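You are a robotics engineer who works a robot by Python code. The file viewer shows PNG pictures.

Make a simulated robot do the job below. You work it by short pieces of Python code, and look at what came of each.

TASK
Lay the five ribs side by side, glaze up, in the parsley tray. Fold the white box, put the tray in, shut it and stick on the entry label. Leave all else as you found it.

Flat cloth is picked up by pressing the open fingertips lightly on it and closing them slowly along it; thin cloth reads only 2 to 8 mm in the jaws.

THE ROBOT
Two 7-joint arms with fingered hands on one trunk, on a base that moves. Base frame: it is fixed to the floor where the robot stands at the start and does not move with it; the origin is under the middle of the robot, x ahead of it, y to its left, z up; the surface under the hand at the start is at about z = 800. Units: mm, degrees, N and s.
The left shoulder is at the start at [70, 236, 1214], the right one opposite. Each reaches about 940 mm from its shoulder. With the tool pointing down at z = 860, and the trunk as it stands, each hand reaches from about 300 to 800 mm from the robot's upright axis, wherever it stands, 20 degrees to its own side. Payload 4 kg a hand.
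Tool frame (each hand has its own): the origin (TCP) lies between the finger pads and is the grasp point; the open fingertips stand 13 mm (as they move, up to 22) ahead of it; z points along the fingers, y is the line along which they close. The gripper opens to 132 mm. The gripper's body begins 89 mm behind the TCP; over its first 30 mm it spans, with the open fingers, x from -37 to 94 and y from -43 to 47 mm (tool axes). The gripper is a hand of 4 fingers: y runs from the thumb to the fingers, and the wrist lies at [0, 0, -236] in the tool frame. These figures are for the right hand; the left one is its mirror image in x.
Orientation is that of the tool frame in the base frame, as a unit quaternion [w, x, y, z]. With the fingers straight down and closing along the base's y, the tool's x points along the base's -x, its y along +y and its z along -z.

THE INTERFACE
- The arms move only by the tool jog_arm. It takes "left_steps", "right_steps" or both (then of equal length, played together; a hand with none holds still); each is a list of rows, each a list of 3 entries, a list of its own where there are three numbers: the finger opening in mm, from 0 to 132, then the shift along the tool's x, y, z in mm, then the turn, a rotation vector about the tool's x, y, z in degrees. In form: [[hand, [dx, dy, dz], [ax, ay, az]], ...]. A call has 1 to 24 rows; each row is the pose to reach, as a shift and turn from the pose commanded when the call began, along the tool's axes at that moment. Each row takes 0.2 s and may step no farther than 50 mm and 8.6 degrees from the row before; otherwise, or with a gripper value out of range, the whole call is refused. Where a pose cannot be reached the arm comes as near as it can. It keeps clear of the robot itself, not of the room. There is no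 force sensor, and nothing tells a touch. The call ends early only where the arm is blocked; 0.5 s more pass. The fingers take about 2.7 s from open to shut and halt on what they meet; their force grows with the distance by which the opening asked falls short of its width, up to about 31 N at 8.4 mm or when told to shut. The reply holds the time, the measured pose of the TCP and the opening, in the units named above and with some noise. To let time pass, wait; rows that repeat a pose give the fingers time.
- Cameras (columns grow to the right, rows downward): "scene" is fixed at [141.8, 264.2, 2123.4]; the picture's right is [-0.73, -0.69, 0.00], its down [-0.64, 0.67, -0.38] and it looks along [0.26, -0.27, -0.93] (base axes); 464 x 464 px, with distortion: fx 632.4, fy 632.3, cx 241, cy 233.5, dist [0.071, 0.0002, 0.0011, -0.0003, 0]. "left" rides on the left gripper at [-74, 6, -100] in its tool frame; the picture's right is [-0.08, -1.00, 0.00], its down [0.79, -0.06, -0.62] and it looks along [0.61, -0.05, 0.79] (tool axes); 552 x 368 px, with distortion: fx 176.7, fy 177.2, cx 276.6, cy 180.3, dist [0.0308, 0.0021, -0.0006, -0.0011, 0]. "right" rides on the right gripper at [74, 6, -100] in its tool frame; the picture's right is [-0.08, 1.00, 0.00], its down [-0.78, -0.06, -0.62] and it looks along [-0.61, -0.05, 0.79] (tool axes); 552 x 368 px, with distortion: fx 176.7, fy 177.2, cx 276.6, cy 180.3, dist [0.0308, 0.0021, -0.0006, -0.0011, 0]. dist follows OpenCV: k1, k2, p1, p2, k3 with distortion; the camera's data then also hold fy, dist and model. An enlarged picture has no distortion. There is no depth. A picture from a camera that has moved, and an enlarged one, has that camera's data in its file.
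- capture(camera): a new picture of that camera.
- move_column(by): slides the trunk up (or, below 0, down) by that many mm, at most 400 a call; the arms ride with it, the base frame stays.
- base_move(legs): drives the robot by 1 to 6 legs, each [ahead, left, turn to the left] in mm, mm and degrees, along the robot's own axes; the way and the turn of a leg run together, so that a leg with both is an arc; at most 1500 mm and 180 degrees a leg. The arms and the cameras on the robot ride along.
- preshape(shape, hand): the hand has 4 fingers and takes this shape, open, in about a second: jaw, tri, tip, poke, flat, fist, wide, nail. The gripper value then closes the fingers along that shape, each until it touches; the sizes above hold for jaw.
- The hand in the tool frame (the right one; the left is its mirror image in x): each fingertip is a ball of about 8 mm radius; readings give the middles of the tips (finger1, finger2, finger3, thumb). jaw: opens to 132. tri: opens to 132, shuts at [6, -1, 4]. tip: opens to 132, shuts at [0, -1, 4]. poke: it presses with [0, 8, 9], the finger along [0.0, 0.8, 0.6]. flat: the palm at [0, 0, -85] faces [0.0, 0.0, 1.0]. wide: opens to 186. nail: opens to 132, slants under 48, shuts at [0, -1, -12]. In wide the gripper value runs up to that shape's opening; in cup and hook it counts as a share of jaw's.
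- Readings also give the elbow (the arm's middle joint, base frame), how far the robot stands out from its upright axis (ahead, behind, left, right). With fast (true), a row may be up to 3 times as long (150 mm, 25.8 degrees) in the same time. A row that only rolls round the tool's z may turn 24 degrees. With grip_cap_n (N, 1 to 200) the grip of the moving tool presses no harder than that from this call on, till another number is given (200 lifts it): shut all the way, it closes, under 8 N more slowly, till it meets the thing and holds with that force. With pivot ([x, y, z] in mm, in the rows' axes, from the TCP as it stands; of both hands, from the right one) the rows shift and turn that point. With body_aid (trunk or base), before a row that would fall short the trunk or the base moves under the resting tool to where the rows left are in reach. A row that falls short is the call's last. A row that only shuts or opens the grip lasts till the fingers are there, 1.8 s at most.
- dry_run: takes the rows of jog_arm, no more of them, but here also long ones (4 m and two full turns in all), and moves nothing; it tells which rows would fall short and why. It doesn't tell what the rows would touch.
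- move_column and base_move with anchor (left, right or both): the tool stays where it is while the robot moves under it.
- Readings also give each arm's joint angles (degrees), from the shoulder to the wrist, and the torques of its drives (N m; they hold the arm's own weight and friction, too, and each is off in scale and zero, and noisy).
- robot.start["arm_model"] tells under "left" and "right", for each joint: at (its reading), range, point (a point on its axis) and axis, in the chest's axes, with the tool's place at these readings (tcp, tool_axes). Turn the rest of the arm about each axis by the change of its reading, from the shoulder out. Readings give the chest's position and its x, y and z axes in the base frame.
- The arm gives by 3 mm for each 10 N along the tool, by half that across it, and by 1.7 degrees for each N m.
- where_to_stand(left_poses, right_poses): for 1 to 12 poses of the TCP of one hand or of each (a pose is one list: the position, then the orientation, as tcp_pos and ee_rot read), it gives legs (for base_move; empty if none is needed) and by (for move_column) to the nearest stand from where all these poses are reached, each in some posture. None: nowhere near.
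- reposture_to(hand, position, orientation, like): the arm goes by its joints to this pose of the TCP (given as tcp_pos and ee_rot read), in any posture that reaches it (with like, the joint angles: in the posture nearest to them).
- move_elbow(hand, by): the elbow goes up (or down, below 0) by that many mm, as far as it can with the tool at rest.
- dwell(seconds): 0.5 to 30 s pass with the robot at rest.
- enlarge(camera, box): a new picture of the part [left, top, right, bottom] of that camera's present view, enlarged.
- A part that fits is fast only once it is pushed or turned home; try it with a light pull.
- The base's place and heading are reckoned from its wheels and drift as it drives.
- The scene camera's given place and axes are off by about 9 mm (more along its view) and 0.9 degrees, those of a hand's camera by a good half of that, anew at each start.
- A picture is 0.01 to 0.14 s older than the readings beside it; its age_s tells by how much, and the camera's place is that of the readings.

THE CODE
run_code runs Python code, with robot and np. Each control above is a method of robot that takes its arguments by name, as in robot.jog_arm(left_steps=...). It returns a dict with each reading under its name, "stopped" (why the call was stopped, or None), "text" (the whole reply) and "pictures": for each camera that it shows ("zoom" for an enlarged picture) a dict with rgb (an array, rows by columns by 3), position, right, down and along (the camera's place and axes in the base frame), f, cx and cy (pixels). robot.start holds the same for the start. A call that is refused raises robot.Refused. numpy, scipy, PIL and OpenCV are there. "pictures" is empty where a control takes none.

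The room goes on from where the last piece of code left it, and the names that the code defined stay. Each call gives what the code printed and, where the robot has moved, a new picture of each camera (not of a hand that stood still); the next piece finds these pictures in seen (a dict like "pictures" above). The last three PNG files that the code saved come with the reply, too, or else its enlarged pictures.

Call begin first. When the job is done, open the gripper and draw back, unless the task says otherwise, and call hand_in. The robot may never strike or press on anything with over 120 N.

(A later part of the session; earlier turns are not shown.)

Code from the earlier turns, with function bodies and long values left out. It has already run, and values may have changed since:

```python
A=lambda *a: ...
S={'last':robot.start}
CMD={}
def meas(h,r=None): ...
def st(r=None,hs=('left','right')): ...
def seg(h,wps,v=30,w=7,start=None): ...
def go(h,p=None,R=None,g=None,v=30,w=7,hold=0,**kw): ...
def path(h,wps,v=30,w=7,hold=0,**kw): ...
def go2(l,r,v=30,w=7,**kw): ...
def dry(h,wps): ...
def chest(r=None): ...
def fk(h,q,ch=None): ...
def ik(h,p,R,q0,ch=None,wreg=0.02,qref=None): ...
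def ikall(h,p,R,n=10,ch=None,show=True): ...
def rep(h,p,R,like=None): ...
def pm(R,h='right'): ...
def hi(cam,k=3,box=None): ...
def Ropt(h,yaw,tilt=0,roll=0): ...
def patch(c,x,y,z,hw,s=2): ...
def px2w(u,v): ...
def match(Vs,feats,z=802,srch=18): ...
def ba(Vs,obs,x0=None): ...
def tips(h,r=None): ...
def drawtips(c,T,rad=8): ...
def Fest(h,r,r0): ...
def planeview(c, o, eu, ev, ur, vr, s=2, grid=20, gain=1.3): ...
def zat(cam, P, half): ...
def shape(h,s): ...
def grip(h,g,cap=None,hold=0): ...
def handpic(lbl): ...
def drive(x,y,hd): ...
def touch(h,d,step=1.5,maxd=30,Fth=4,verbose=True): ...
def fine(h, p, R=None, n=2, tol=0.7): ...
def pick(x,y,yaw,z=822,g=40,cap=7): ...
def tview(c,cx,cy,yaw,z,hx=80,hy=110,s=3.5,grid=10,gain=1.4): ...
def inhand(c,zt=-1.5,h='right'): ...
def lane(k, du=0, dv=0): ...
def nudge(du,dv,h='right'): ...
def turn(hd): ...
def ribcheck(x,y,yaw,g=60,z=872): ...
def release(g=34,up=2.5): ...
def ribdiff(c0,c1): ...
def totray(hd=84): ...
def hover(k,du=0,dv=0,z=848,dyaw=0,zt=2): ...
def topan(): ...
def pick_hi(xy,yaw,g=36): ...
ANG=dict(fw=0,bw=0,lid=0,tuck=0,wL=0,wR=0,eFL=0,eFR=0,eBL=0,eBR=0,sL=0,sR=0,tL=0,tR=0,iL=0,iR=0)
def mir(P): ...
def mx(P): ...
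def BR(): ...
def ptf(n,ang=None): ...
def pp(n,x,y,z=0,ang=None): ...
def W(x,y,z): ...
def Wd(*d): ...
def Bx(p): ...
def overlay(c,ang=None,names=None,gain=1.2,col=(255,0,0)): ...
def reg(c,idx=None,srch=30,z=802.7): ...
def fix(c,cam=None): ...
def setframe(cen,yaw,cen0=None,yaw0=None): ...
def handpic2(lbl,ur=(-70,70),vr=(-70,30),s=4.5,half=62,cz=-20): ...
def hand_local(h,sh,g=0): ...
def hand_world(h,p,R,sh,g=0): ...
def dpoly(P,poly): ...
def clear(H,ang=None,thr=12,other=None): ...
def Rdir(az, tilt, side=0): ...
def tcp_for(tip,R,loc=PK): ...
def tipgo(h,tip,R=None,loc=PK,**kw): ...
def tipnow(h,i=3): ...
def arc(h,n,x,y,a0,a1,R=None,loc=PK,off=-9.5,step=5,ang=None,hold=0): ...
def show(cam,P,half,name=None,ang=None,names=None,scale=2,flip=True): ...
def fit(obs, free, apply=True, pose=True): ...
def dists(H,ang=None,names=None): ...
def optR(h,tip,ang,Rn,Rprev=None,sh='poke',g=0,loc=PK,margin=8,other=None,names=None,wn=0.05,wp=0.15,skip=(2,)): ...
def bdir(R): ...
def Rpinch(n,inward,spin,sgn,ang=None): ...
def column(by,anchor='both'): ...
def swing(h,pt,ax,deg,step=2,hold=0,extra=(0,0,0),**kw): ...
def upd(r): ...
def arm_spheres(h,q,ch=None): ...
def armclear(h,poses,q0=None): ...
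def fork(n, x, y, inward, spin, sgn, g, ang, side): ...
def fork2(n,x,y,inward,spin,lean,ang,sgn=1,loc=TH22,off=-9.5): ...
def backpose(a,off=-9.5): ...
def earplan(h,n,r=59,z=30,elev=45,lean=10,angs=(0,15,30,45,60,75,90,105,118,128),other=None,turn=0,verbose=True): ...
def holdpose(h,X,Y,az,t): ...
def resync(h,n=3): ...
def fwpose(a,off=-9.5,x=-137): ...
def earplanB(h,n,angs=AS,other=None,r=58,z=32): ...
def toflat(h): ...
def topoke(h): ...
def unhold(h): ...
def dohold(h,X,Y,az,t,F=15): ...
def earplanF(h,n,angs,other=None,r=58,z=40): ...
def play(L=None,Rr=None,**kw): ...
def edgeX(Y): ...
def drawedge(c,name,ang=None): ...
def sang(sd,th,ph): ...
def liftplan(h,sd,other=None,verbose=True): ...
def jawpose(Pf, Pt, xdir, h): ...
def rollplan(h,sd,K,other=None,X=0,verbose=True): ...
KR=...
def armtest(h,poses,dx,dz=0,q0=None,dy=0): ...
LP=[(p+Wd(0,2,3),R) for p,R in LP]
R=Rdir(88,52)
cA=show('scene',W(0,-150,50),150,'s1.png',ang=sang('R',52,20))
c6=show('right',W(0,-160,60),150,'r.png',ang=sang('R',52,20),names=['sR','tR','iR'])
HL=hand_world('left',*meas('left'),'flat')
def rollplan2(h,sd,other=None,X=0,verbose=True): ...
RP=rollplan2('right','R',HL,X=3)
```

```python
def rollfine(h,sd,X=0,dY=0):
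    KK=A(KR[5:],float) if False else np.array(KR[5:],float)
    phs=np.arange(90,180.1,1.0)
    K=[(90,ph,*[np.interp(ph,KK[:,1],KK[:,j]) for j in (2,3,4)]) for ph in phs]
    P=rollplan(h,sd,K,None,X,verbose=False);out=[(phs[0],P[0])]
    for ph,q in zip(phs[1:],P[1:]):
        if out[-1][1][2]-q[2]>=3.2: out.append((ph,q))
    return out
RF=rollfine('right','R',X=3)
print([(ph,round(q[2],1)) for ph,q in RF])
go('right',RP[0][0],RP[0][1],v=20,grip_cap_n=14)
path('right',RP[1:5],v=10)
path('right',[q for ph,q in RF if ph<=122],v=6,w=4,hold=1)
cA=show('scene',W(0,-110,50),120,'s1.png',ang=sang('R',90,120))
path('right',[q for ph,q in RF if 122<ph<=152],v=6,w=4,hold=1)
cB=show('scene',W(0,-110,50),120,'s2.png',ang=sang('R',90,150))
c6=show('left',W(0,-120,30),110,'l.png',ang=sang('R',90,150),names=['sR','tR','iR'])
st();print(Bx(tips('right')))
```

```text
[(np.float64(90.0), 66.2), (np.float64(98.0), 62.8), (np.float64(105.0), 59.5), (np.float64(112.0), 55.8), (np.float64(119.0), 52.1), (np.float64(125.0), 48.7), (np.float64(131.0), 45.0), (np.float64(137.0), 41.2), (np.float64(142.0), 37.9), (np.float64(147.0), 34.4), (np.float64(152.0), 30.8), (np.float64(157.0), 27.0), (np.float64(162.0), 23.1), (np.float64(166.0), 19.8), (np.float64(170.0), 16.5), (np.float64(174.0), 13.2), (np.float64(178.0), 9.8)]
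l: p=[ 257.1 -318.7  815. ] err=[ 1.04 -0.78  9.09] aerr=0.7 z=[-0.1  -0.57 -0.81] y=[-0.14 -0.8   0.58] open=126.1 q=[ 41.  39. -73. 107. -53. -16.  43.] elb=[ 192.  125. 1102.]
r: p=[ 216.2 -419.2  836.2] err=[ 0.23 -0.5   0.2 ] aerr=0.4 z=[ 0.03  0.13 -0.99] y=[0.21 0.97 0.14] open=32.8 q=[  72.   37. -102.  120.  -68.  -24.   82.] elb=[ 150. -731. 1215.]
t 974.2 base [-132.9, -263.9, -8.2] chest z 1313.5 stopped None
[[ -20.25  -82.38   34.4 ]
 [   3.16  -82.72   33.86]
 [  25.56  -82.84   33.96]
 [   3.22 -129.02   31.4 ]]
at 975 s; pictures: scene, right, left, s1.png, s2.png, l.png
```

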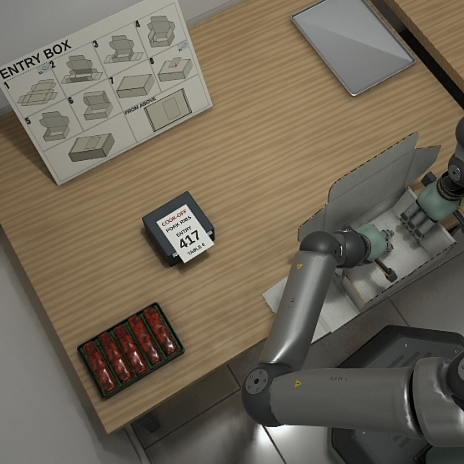

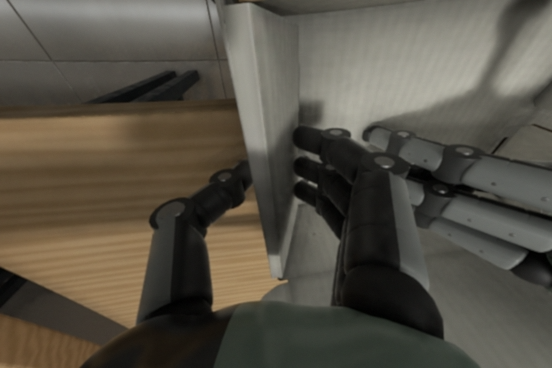

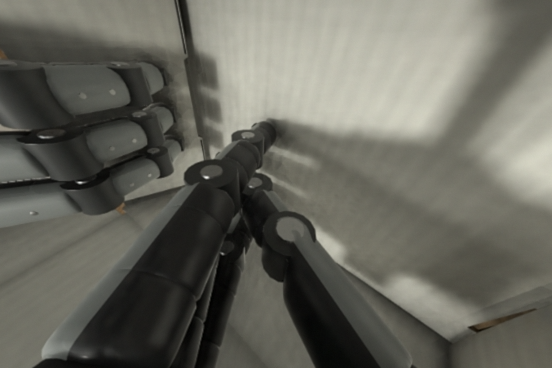

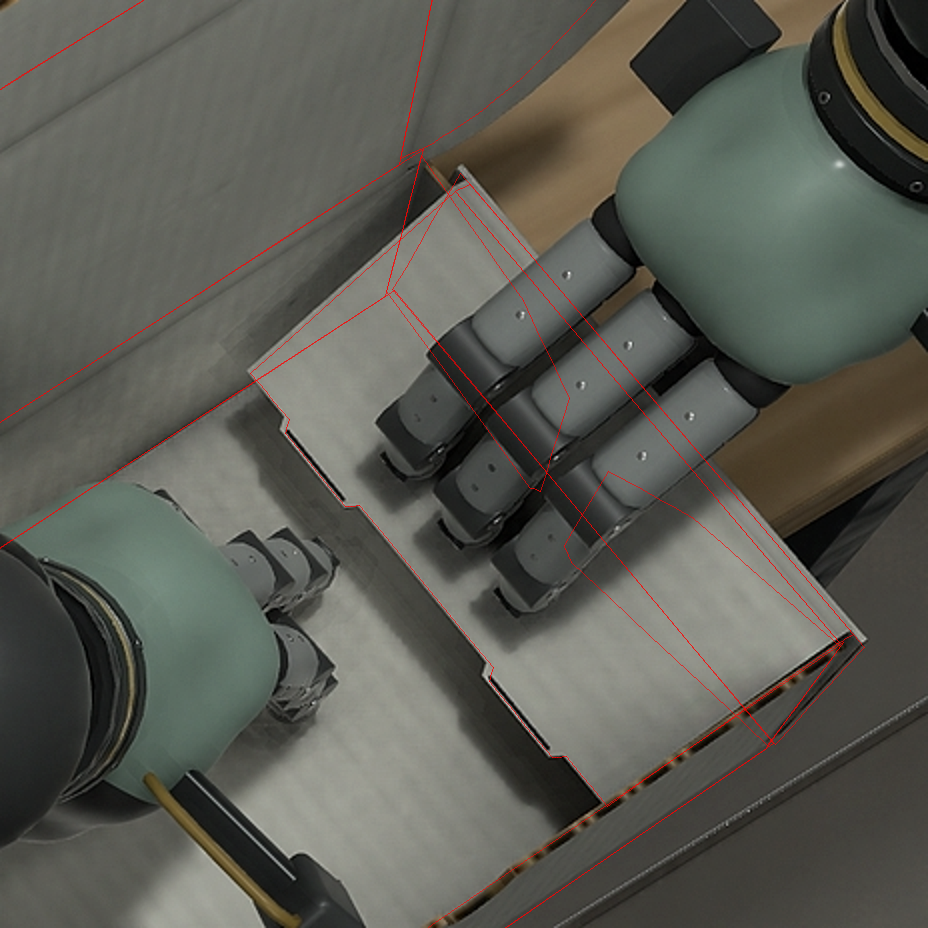

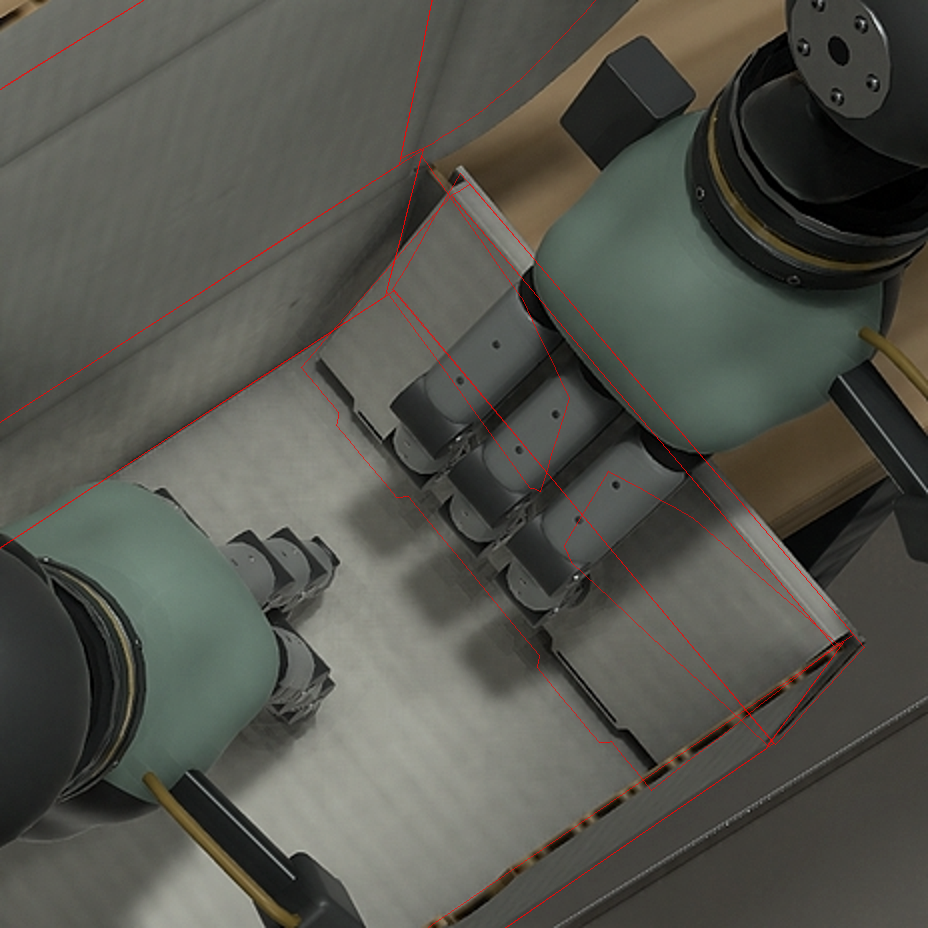

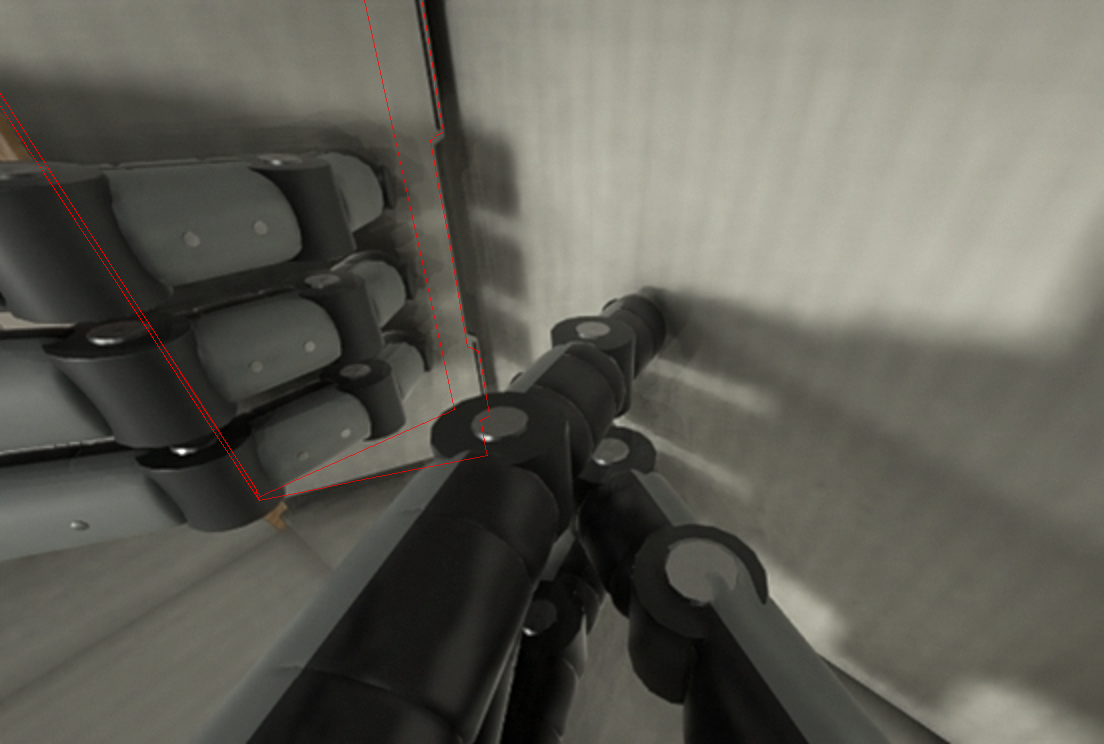

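```python
for ph,q in RF:
    if ph>152:
        r=path('right',[q],v=6,w=4,hold=1,grip_cap_n=20);print(ph,round(q[2],1),r['right_opening'],Bx(tips('right'))[[1,3]].round(1).tolist())
grip('right',0,cap=25,hold=3);print(S['last']['right_opening'],Bx(tips('right')))
cB=show('scene',W(0,-110,30),110,'s2.png',names=[])
c6=show('left',W(0,-120,20),110,'l.png',names=[])
c7=show('right',W(-30,-118,30),80,'r.png',names=[])
```

```text
157.0 27.0 26.6 [[3.7, -86.0, 31.2], [3.7, -127.5, 29.1]]
162.0 23.1 21.4 [[4.3, -95.8, 28.7], [4.4, -128.2, 28.9]]
166.0 19.8 18.5 [[3.8, -96.2, 28.0], [3.8, -127.6, 28.6]]
170.0 16.5 18.4 [[4.1, -95.8, 24.9], [4.6, -126.2, 27.3]]
174.0 13.2 14.7 [[3.7, -102.5, 26.3], [3.5, -127.9, 28.5]]
178.0 9.8 12.4 [[3.6, -105.3, 22.9], [3.7, -127.1, 26.5]]
12.1 [[ -19.2  -105.38   22.8 ]
 [   3.6  -105.43   22.82]
 [  27.1  -106.46   23.28]
 [   3.73 -127.19   26.42]]
at 982 s; pictures: scene, right, left, s2.png, l.png, r.png
```

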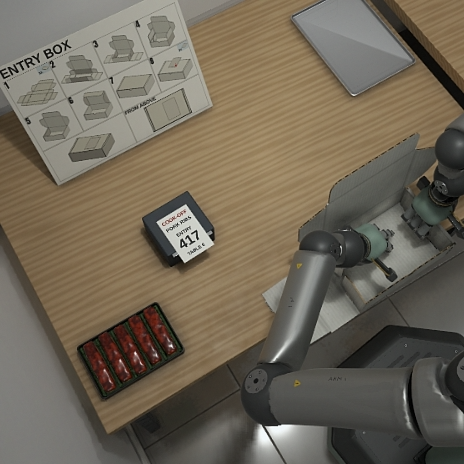

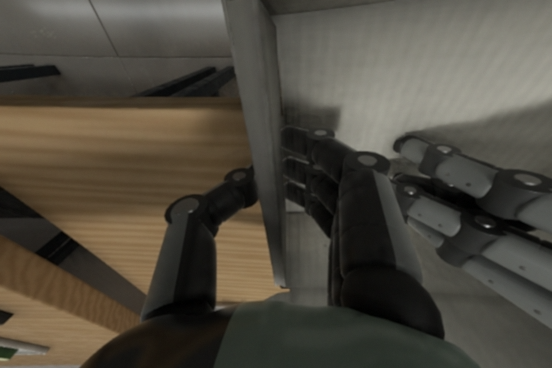

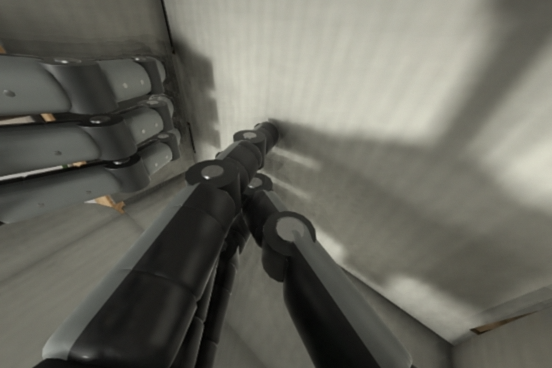

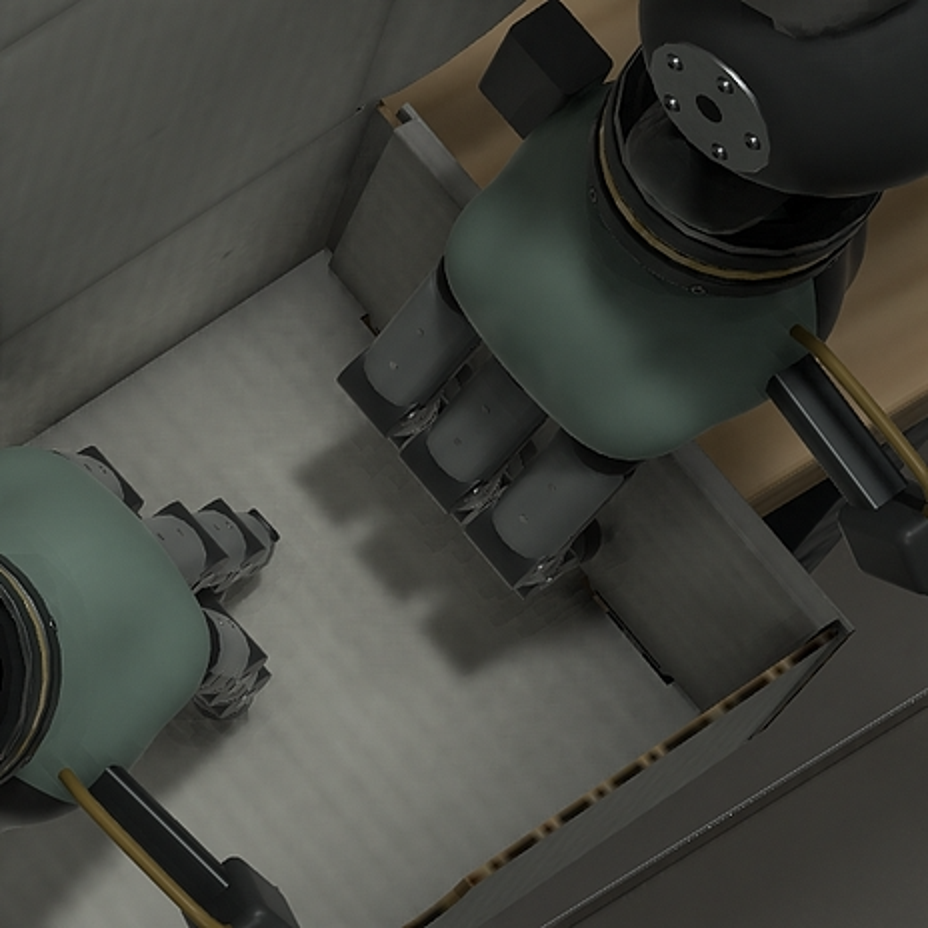

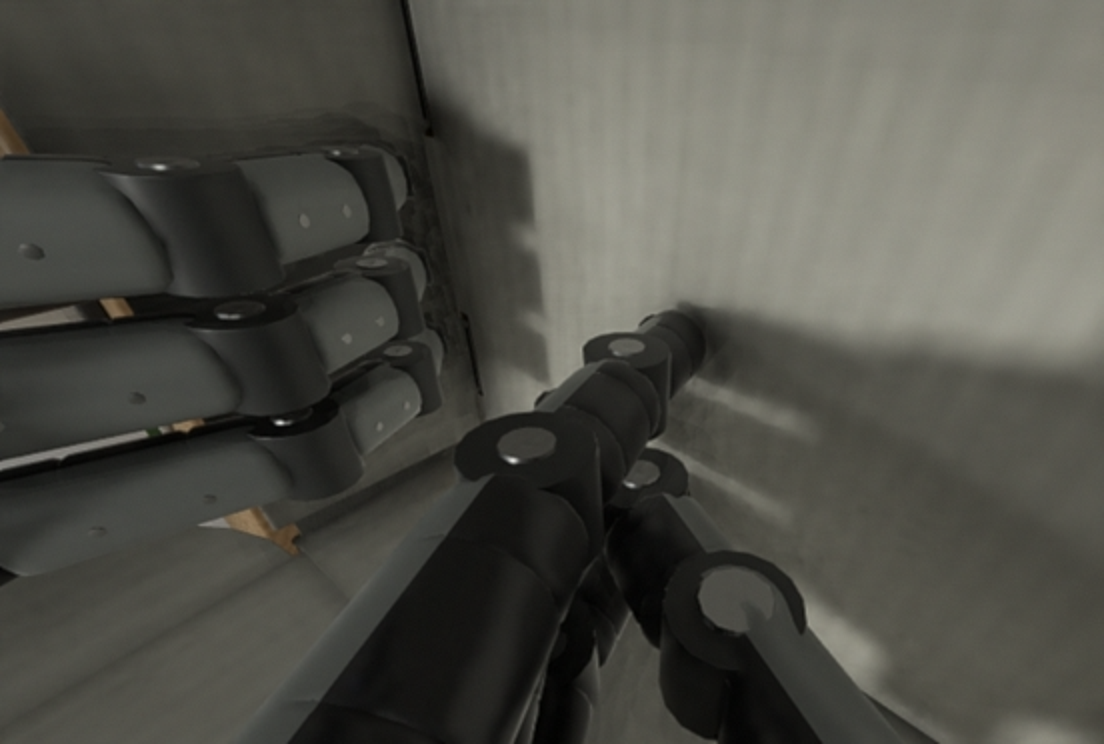

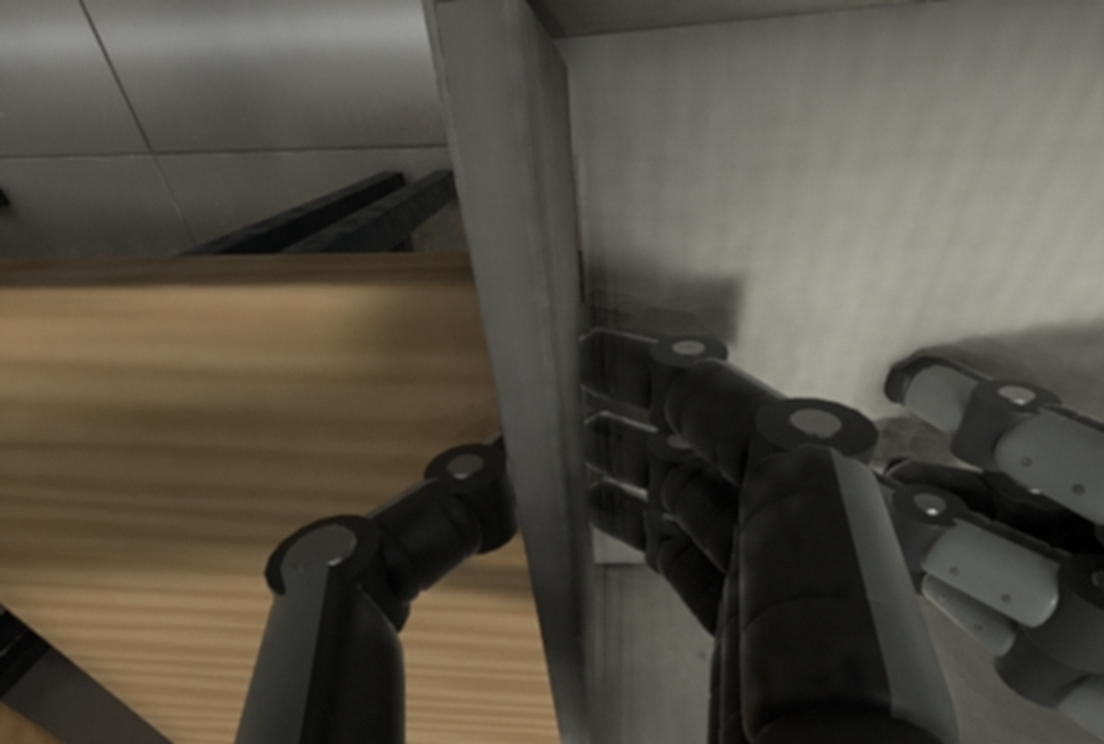

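```python
grip('right',26,hold=3);print(S['last']['right_opening'],Bx(tips('right')))
cB=show('scene',W(0,-110,30),110,'s2.png',names=[])
c6=show('left',W(-20,-116,5),60,'l.png',names=[])
c7=show('right',W(-30,-118,30),80,'r.png',names=[])
```

```text
25.4 [[ -19.94  -96.84   21.12]
 [   3.36  -97.02   20.56]
 [  25.86  -96.6    20.46]
 [   2.72 -140.22   23.8 ]]
at 984 s; pictures: scene, right, left, s2.png, l.png, r.png
```

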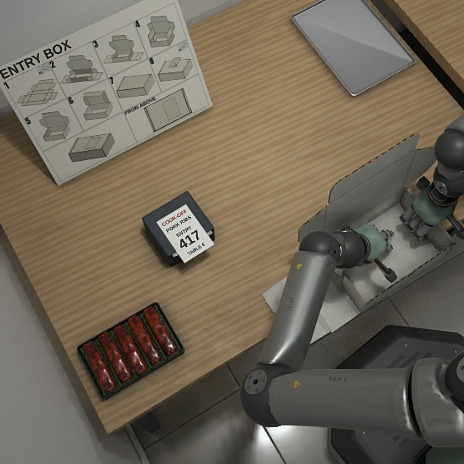

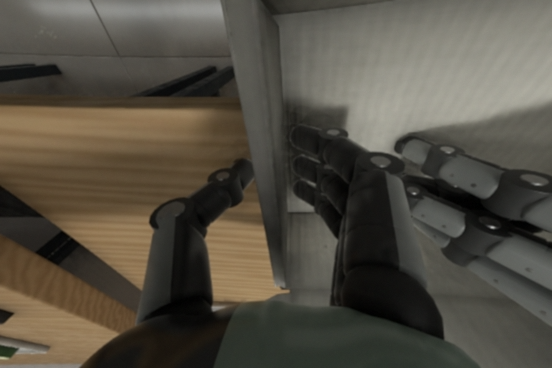

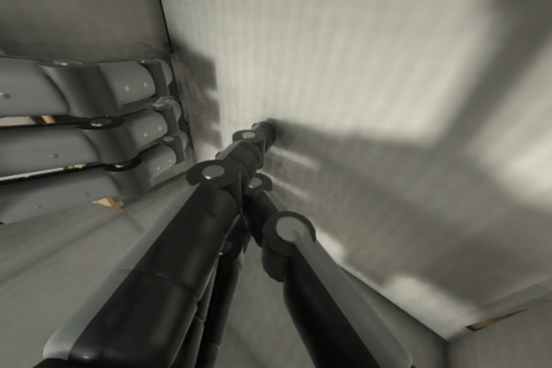

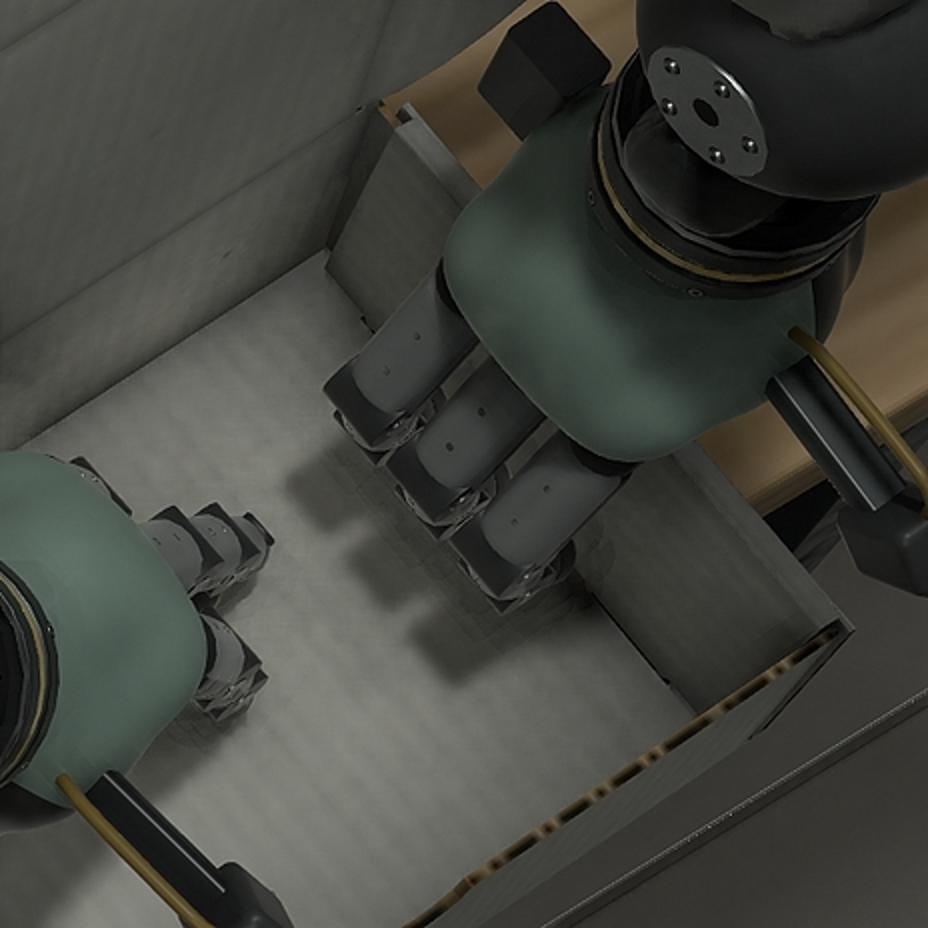

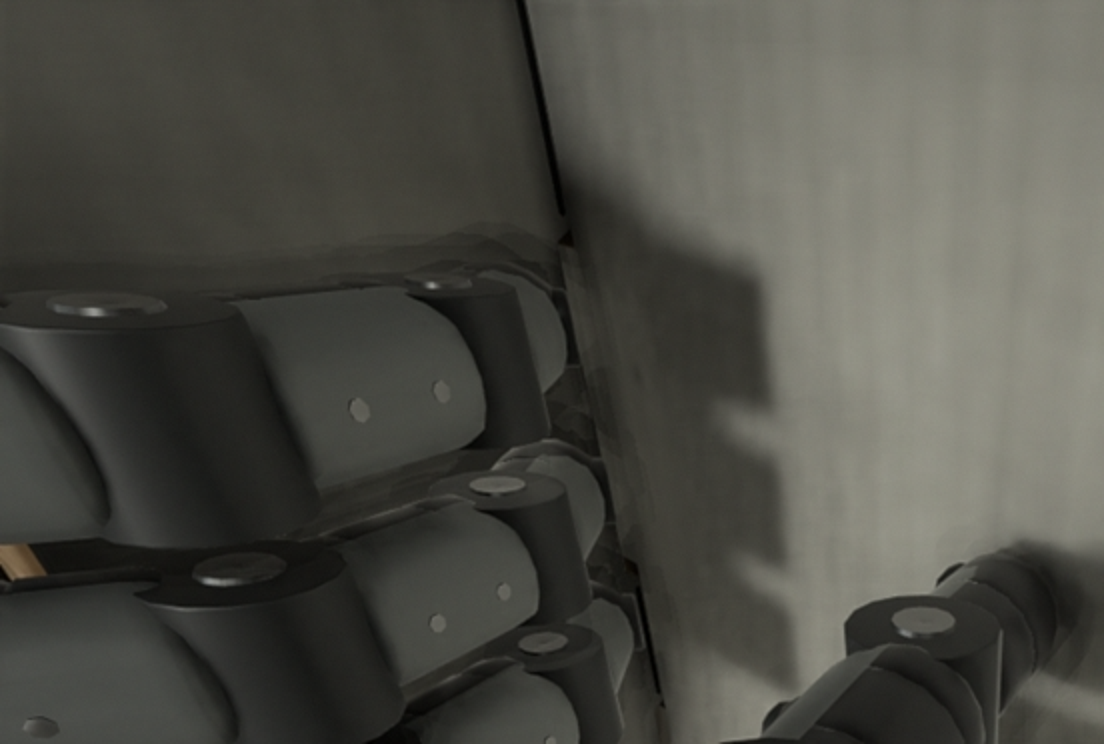

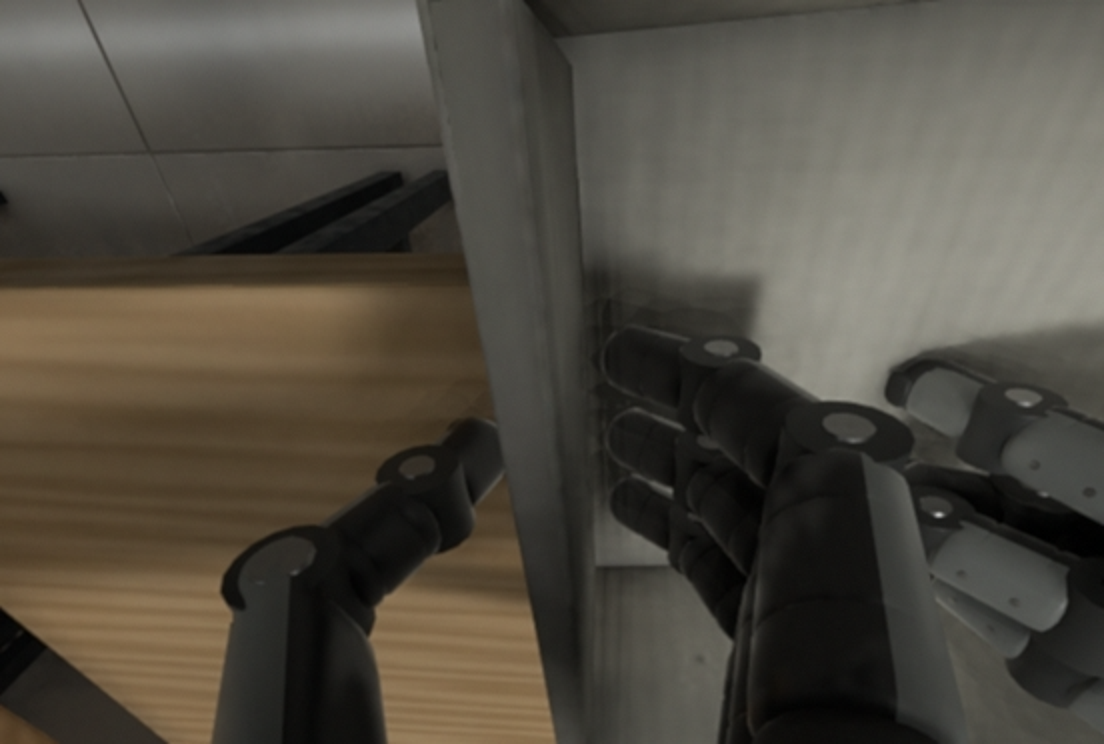

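```python
ANG.update({'sR':90,'tR':90,'iR':89,'eBR':90,'eFR':90,'bw':84})
go('right',CMD['right'][0]+A(0,0,75),v=20)
go('right',CMD['right'][0]+A(0,0,50)+Wd(-20,-30,0))
unhold('left');go('left',CMD['left'][0]+A(0,0,110)+Wd(-10,30,0))
Rl=Rdir(-60,45);go('left',tcp_for(W(-40,250,170),Rl),Rl)
topoke('left');toflat('right')
cA=show('scene',W(0,0,30),230,'s1.png')
cB=show('scene',W(0,-110,30),110,'s2.png',names=[])
st()
```

```text
l: p=[247.9 -55.3 972.7] err=[-0.35  0.09  2.1 ] aerr=0.4 z=[ 0.21 -0.67 -0.71] y=[ 0.21 -0.68  0.7 ] open=0.0 q=[ 28. 104. -66. 137. -17.  10.  54.] elb=[   4.  305. 1367.]
r: p=[ 189.7 -453.5  952.1] err=[ 1.68 -0.47 -1.42] aerr=0.5 z=[-0.01 -0.05 -1.  ] y=[ 0.21  0.98 -0.05] open=0.2 q=[ 104.   30. -116.  136.  -70.   -4.  106.] elb=[ 188. -698. 1377.]
t 1002.8 base [-132.9, -263.9, -8.1] chest z 1313.0 stopped None
at 1003 s; pictures: scene, right, left, s1.png, s2.png
```

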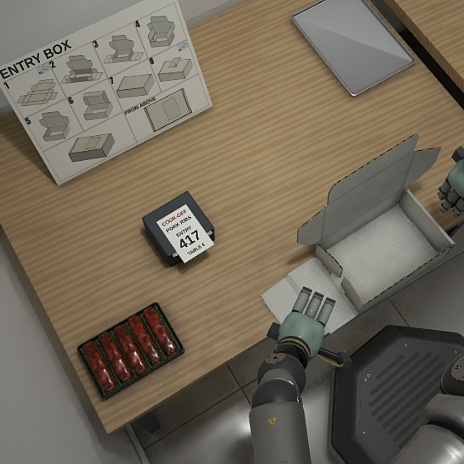

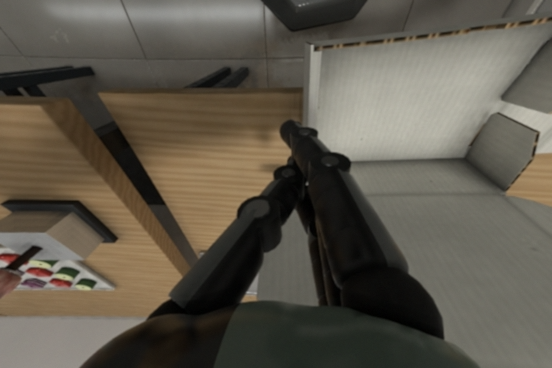

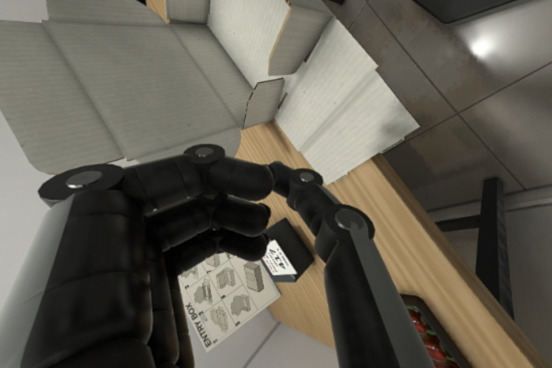

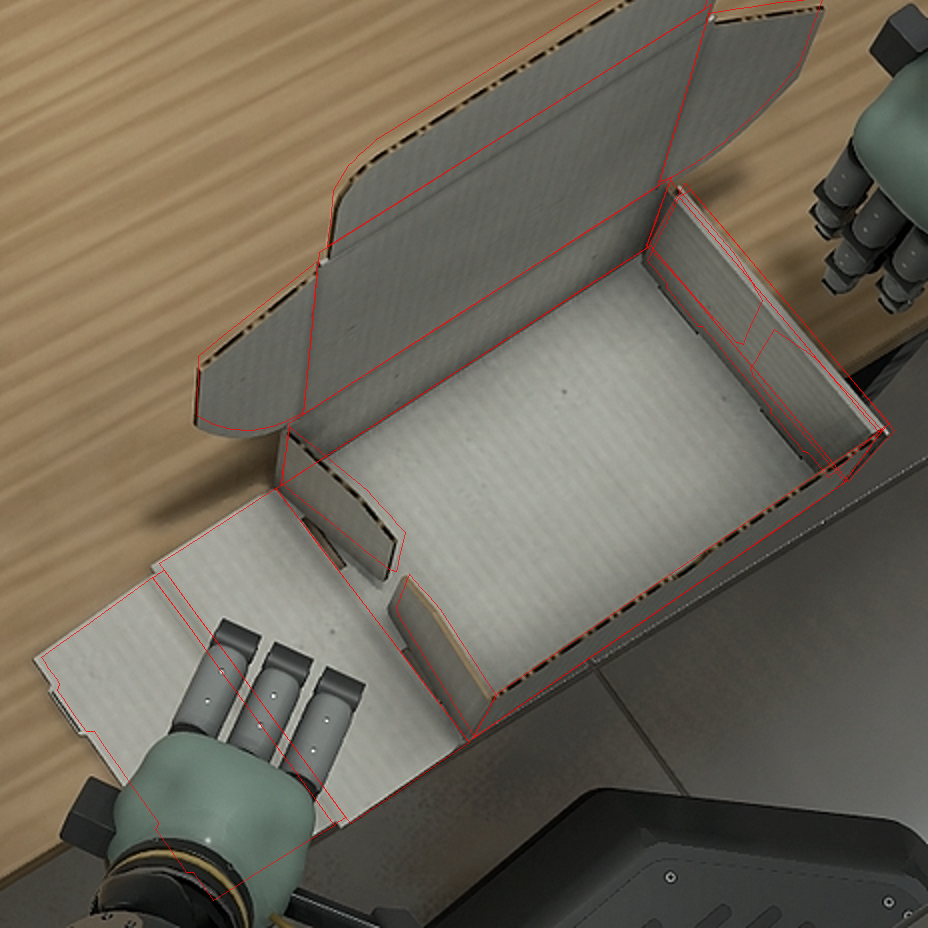

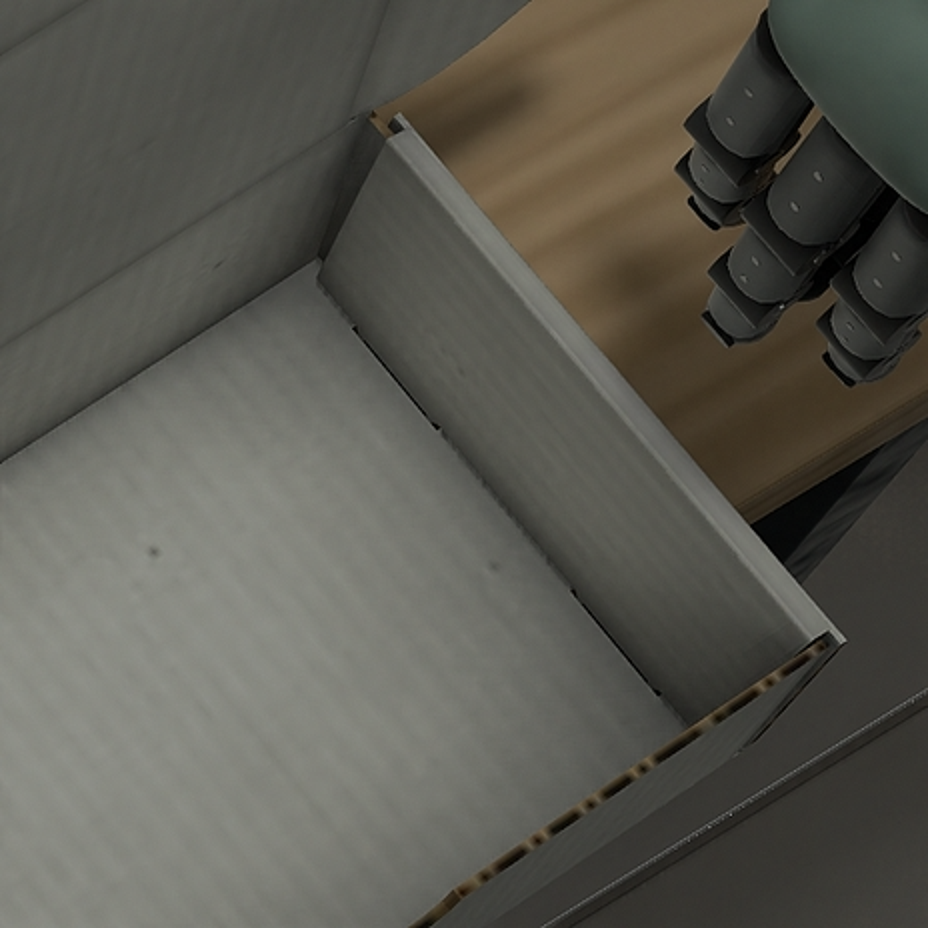

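```python
fit([(cA,'eBL',(132,192),(395,542)),(cA,'eBL',(84,192),(386,578)),(cA,'eFL',(-132,192),(409,577)),(cA,'eFL',(-147,118.5),(493,698)),(cA,'bw',(150,118.5),(288,431)),(cA,'sL',(79,193.5),(152,565)),(cA,'sL',(-79,193.5),(343,826)),(cA,'iL',(72,270),(34,658)),(cA,'base',(-78.5,121.5),(469,739)),(cA,'sR',(-79,-193.5),(889,432)),(cA,'sR',(79,-193.5),(679,187)),(cA,'lid',(302,-110.5),(713,18)),(cA,'lid',(302,110.5),(322,265)),(cA,'wR',(273.5,-173.5),(822,8)),(cA,'wL',(273.5,173.5),(199,369))],['eBL','eFL','bw','fw','lid','wL','wR','sR'],pose=True)
print([round(edgeX(Y)-5) for Y in (-260,0,260)])
phR,RhR=holdpose('right',16,14,88,35);HR=hand_world('right',phR,RhR,'flat');print(clear(HR,thr=25))
print(armclear('right',[(phR+A(0,0,120),RhR),(phR,RhR)]))
LP=liftplan('left','L',HR)[:-1]
p0,R0=LP[0];pre=(p0+Wd(-30,20,90),R0)
print(armtest('left',[pre]+LP,0))
print(dry('left',[pre]+LP));print(dry('right',[(phR+A(0,0,120),RhR),(phR,RhR)]))
```

```text
box [ 237.79 -310.53] -12.29 {'eBL': np.float64(101.0), 'eFL': np.float64(98.0), 'bw': np.float64(86.2), 'fw': np.float64(90.9), 'lid': np.float64(-2.4), 'wL': np.float64(-1.1), 'wR': np.float64(12.5), 'sR': np.float64(89.8)} res [1.3 0.5 0.7 1.4 1.2 0.4 0.4 0.6 4.3 0.4 0.9 1.1 0.4 1.5 0.4]
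[-35, -24, -12]
base/ftip:6 base/finger:25 base/ttip:15 base/thumb:24 fw/cam:21 eBR/palm:22 sR/palm:22 tR/palm:16 iR/palm:16 table/ftip:8
['q=[  88.   41. -113.  126.  -35.  -12.   80.] e=0 m=18 skewer=161 table2=339 box/table=57', 'q=[  74.   36. -120.  112.  -22.  -14.   65.] e=0 m=27 skewer=125 table2=251 box/table=20']
0 0 [-100.  252.  -14.] hands finger-ftip:222
0 0 [-63. 253. -14.] iL/ftip:5 iL/ttip:6 hands finger-ftip:207
5 0 [-63. 253.   3.] iL/ttip:0 hands finger-ftip:208
14 3 [-62. 251.  27.] iL/ftip:4 iL/ttip:0 hands finger-ftip:212
22 8 [-45. 244.  49.] iL/ftip:1 iL/ttip:0 hands ttip-ftip:207
30 14 [-15. 233.  71.] iL/ftip:-1 iL/ttip:0 hands ttip-ftip:198
38 22 [ -0. 217.  91.] iL/ftip:5 iL/finger:8 iL/ttip:0 hands ttip-ftip:189
48 32 [  0. 191. 110.] iL/ttip:0 hands ttip-ftip:173
60 34 [  0. 165. 123.] iL/ttip:0 hands ttip-finger:155
75 34 [  0. 132. 130.] iL/ttip:0 hands ttip-finger:128
90 34 [ -0.  98. 128.] iL/ttip:0 hands ttip-finger:98
90 55 [ -0.  83. 116.] iL/ttip:0 hands ttip-finger:78
90 75 [ -0.  71. 101.] iL/ttip:0 iL/thumb:5 hands ttip-finger:61
90 95 [-0. 68. 83.] iL/ttip:-1 iL/thumb:-1 hands ttip-finger:50
90 110 [-0. 67. 69.] sL/thumb:6 tL/thumb:-0 iL/ttip:-6 iL/thumb:-6 hands ttip-finger:44
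maxerr 0 minmargin 12@0 skewer 668 zmin 931 elbow 109..132 qend [ 52.  55. -78. 124. -54. -15.  60.]
every row is in reach
left fingertips at the last pose, as now bent (base frame): [[230.0, -231.0, 920.0], [253.0, -232.0, 920.0], [276.0, -233.0, 920.0], [252.0, -241.0, 884.0]]
every row is in reach
right fingertips at the last pose, as now bent (base frame): [[235.0, -291.0, 812.0], [261.0, -283.0, 820.0], [280.0, -304.0, 812.0], [257.0, -300.0, 825.0]]
at 1003 s; pictures: scene
```

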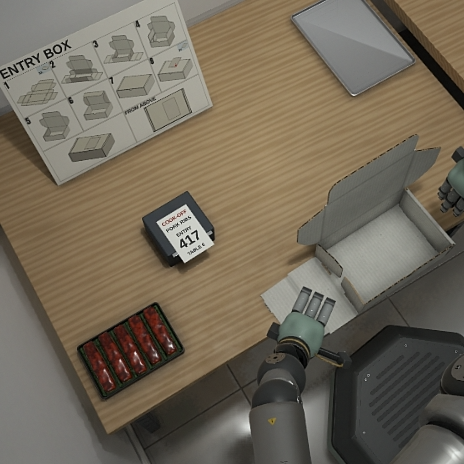

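```python
grip('right',0,cap=200)
print(dohold('right',16,14,88,35,F=16))
go('left',*pre);go('left',*LP[0],v=20,hold=1)
print(Bx(tipnow('left')))
cA=show('scene',W(0,130,20),170,'s1.png')
```

```text
[ 254.1 -315.6  813.6]
[-103.37  254.5   -13.95]
at 1022 s; pictures: scene, right, left, s1.png
```

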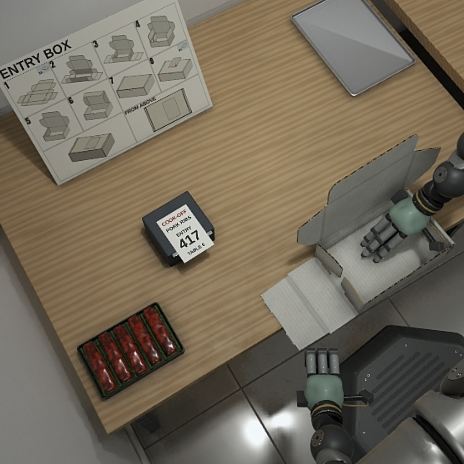

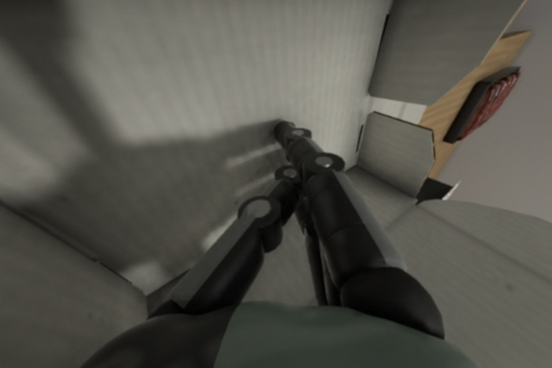

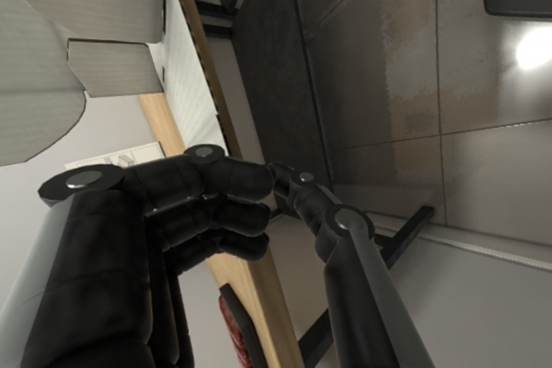

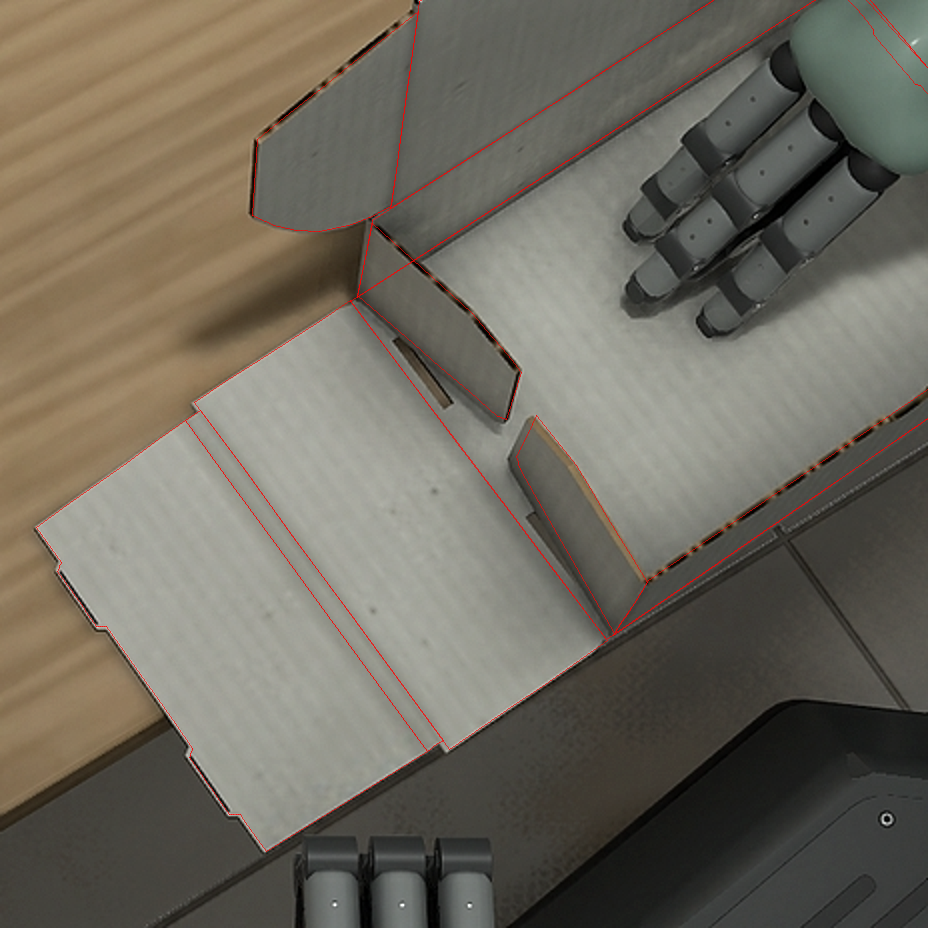

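```python
LP=[(p+Wd(3,-2,0),R) for p,R in LP]
path('left',LP[:2],v=12);path('left',LP[2:8],v=14,hold=1)
cA=show('scene',W(0,130,50),150,'s1.png',ang=sang('L',52,24))
c6=show('right',W(0,120,50),130,'r.png',ang=sang('L',52,24),names=['sL','tL','iL'])
```

```text
at 1027 s; pictures: scene, right, left, s1.png, r.png
```

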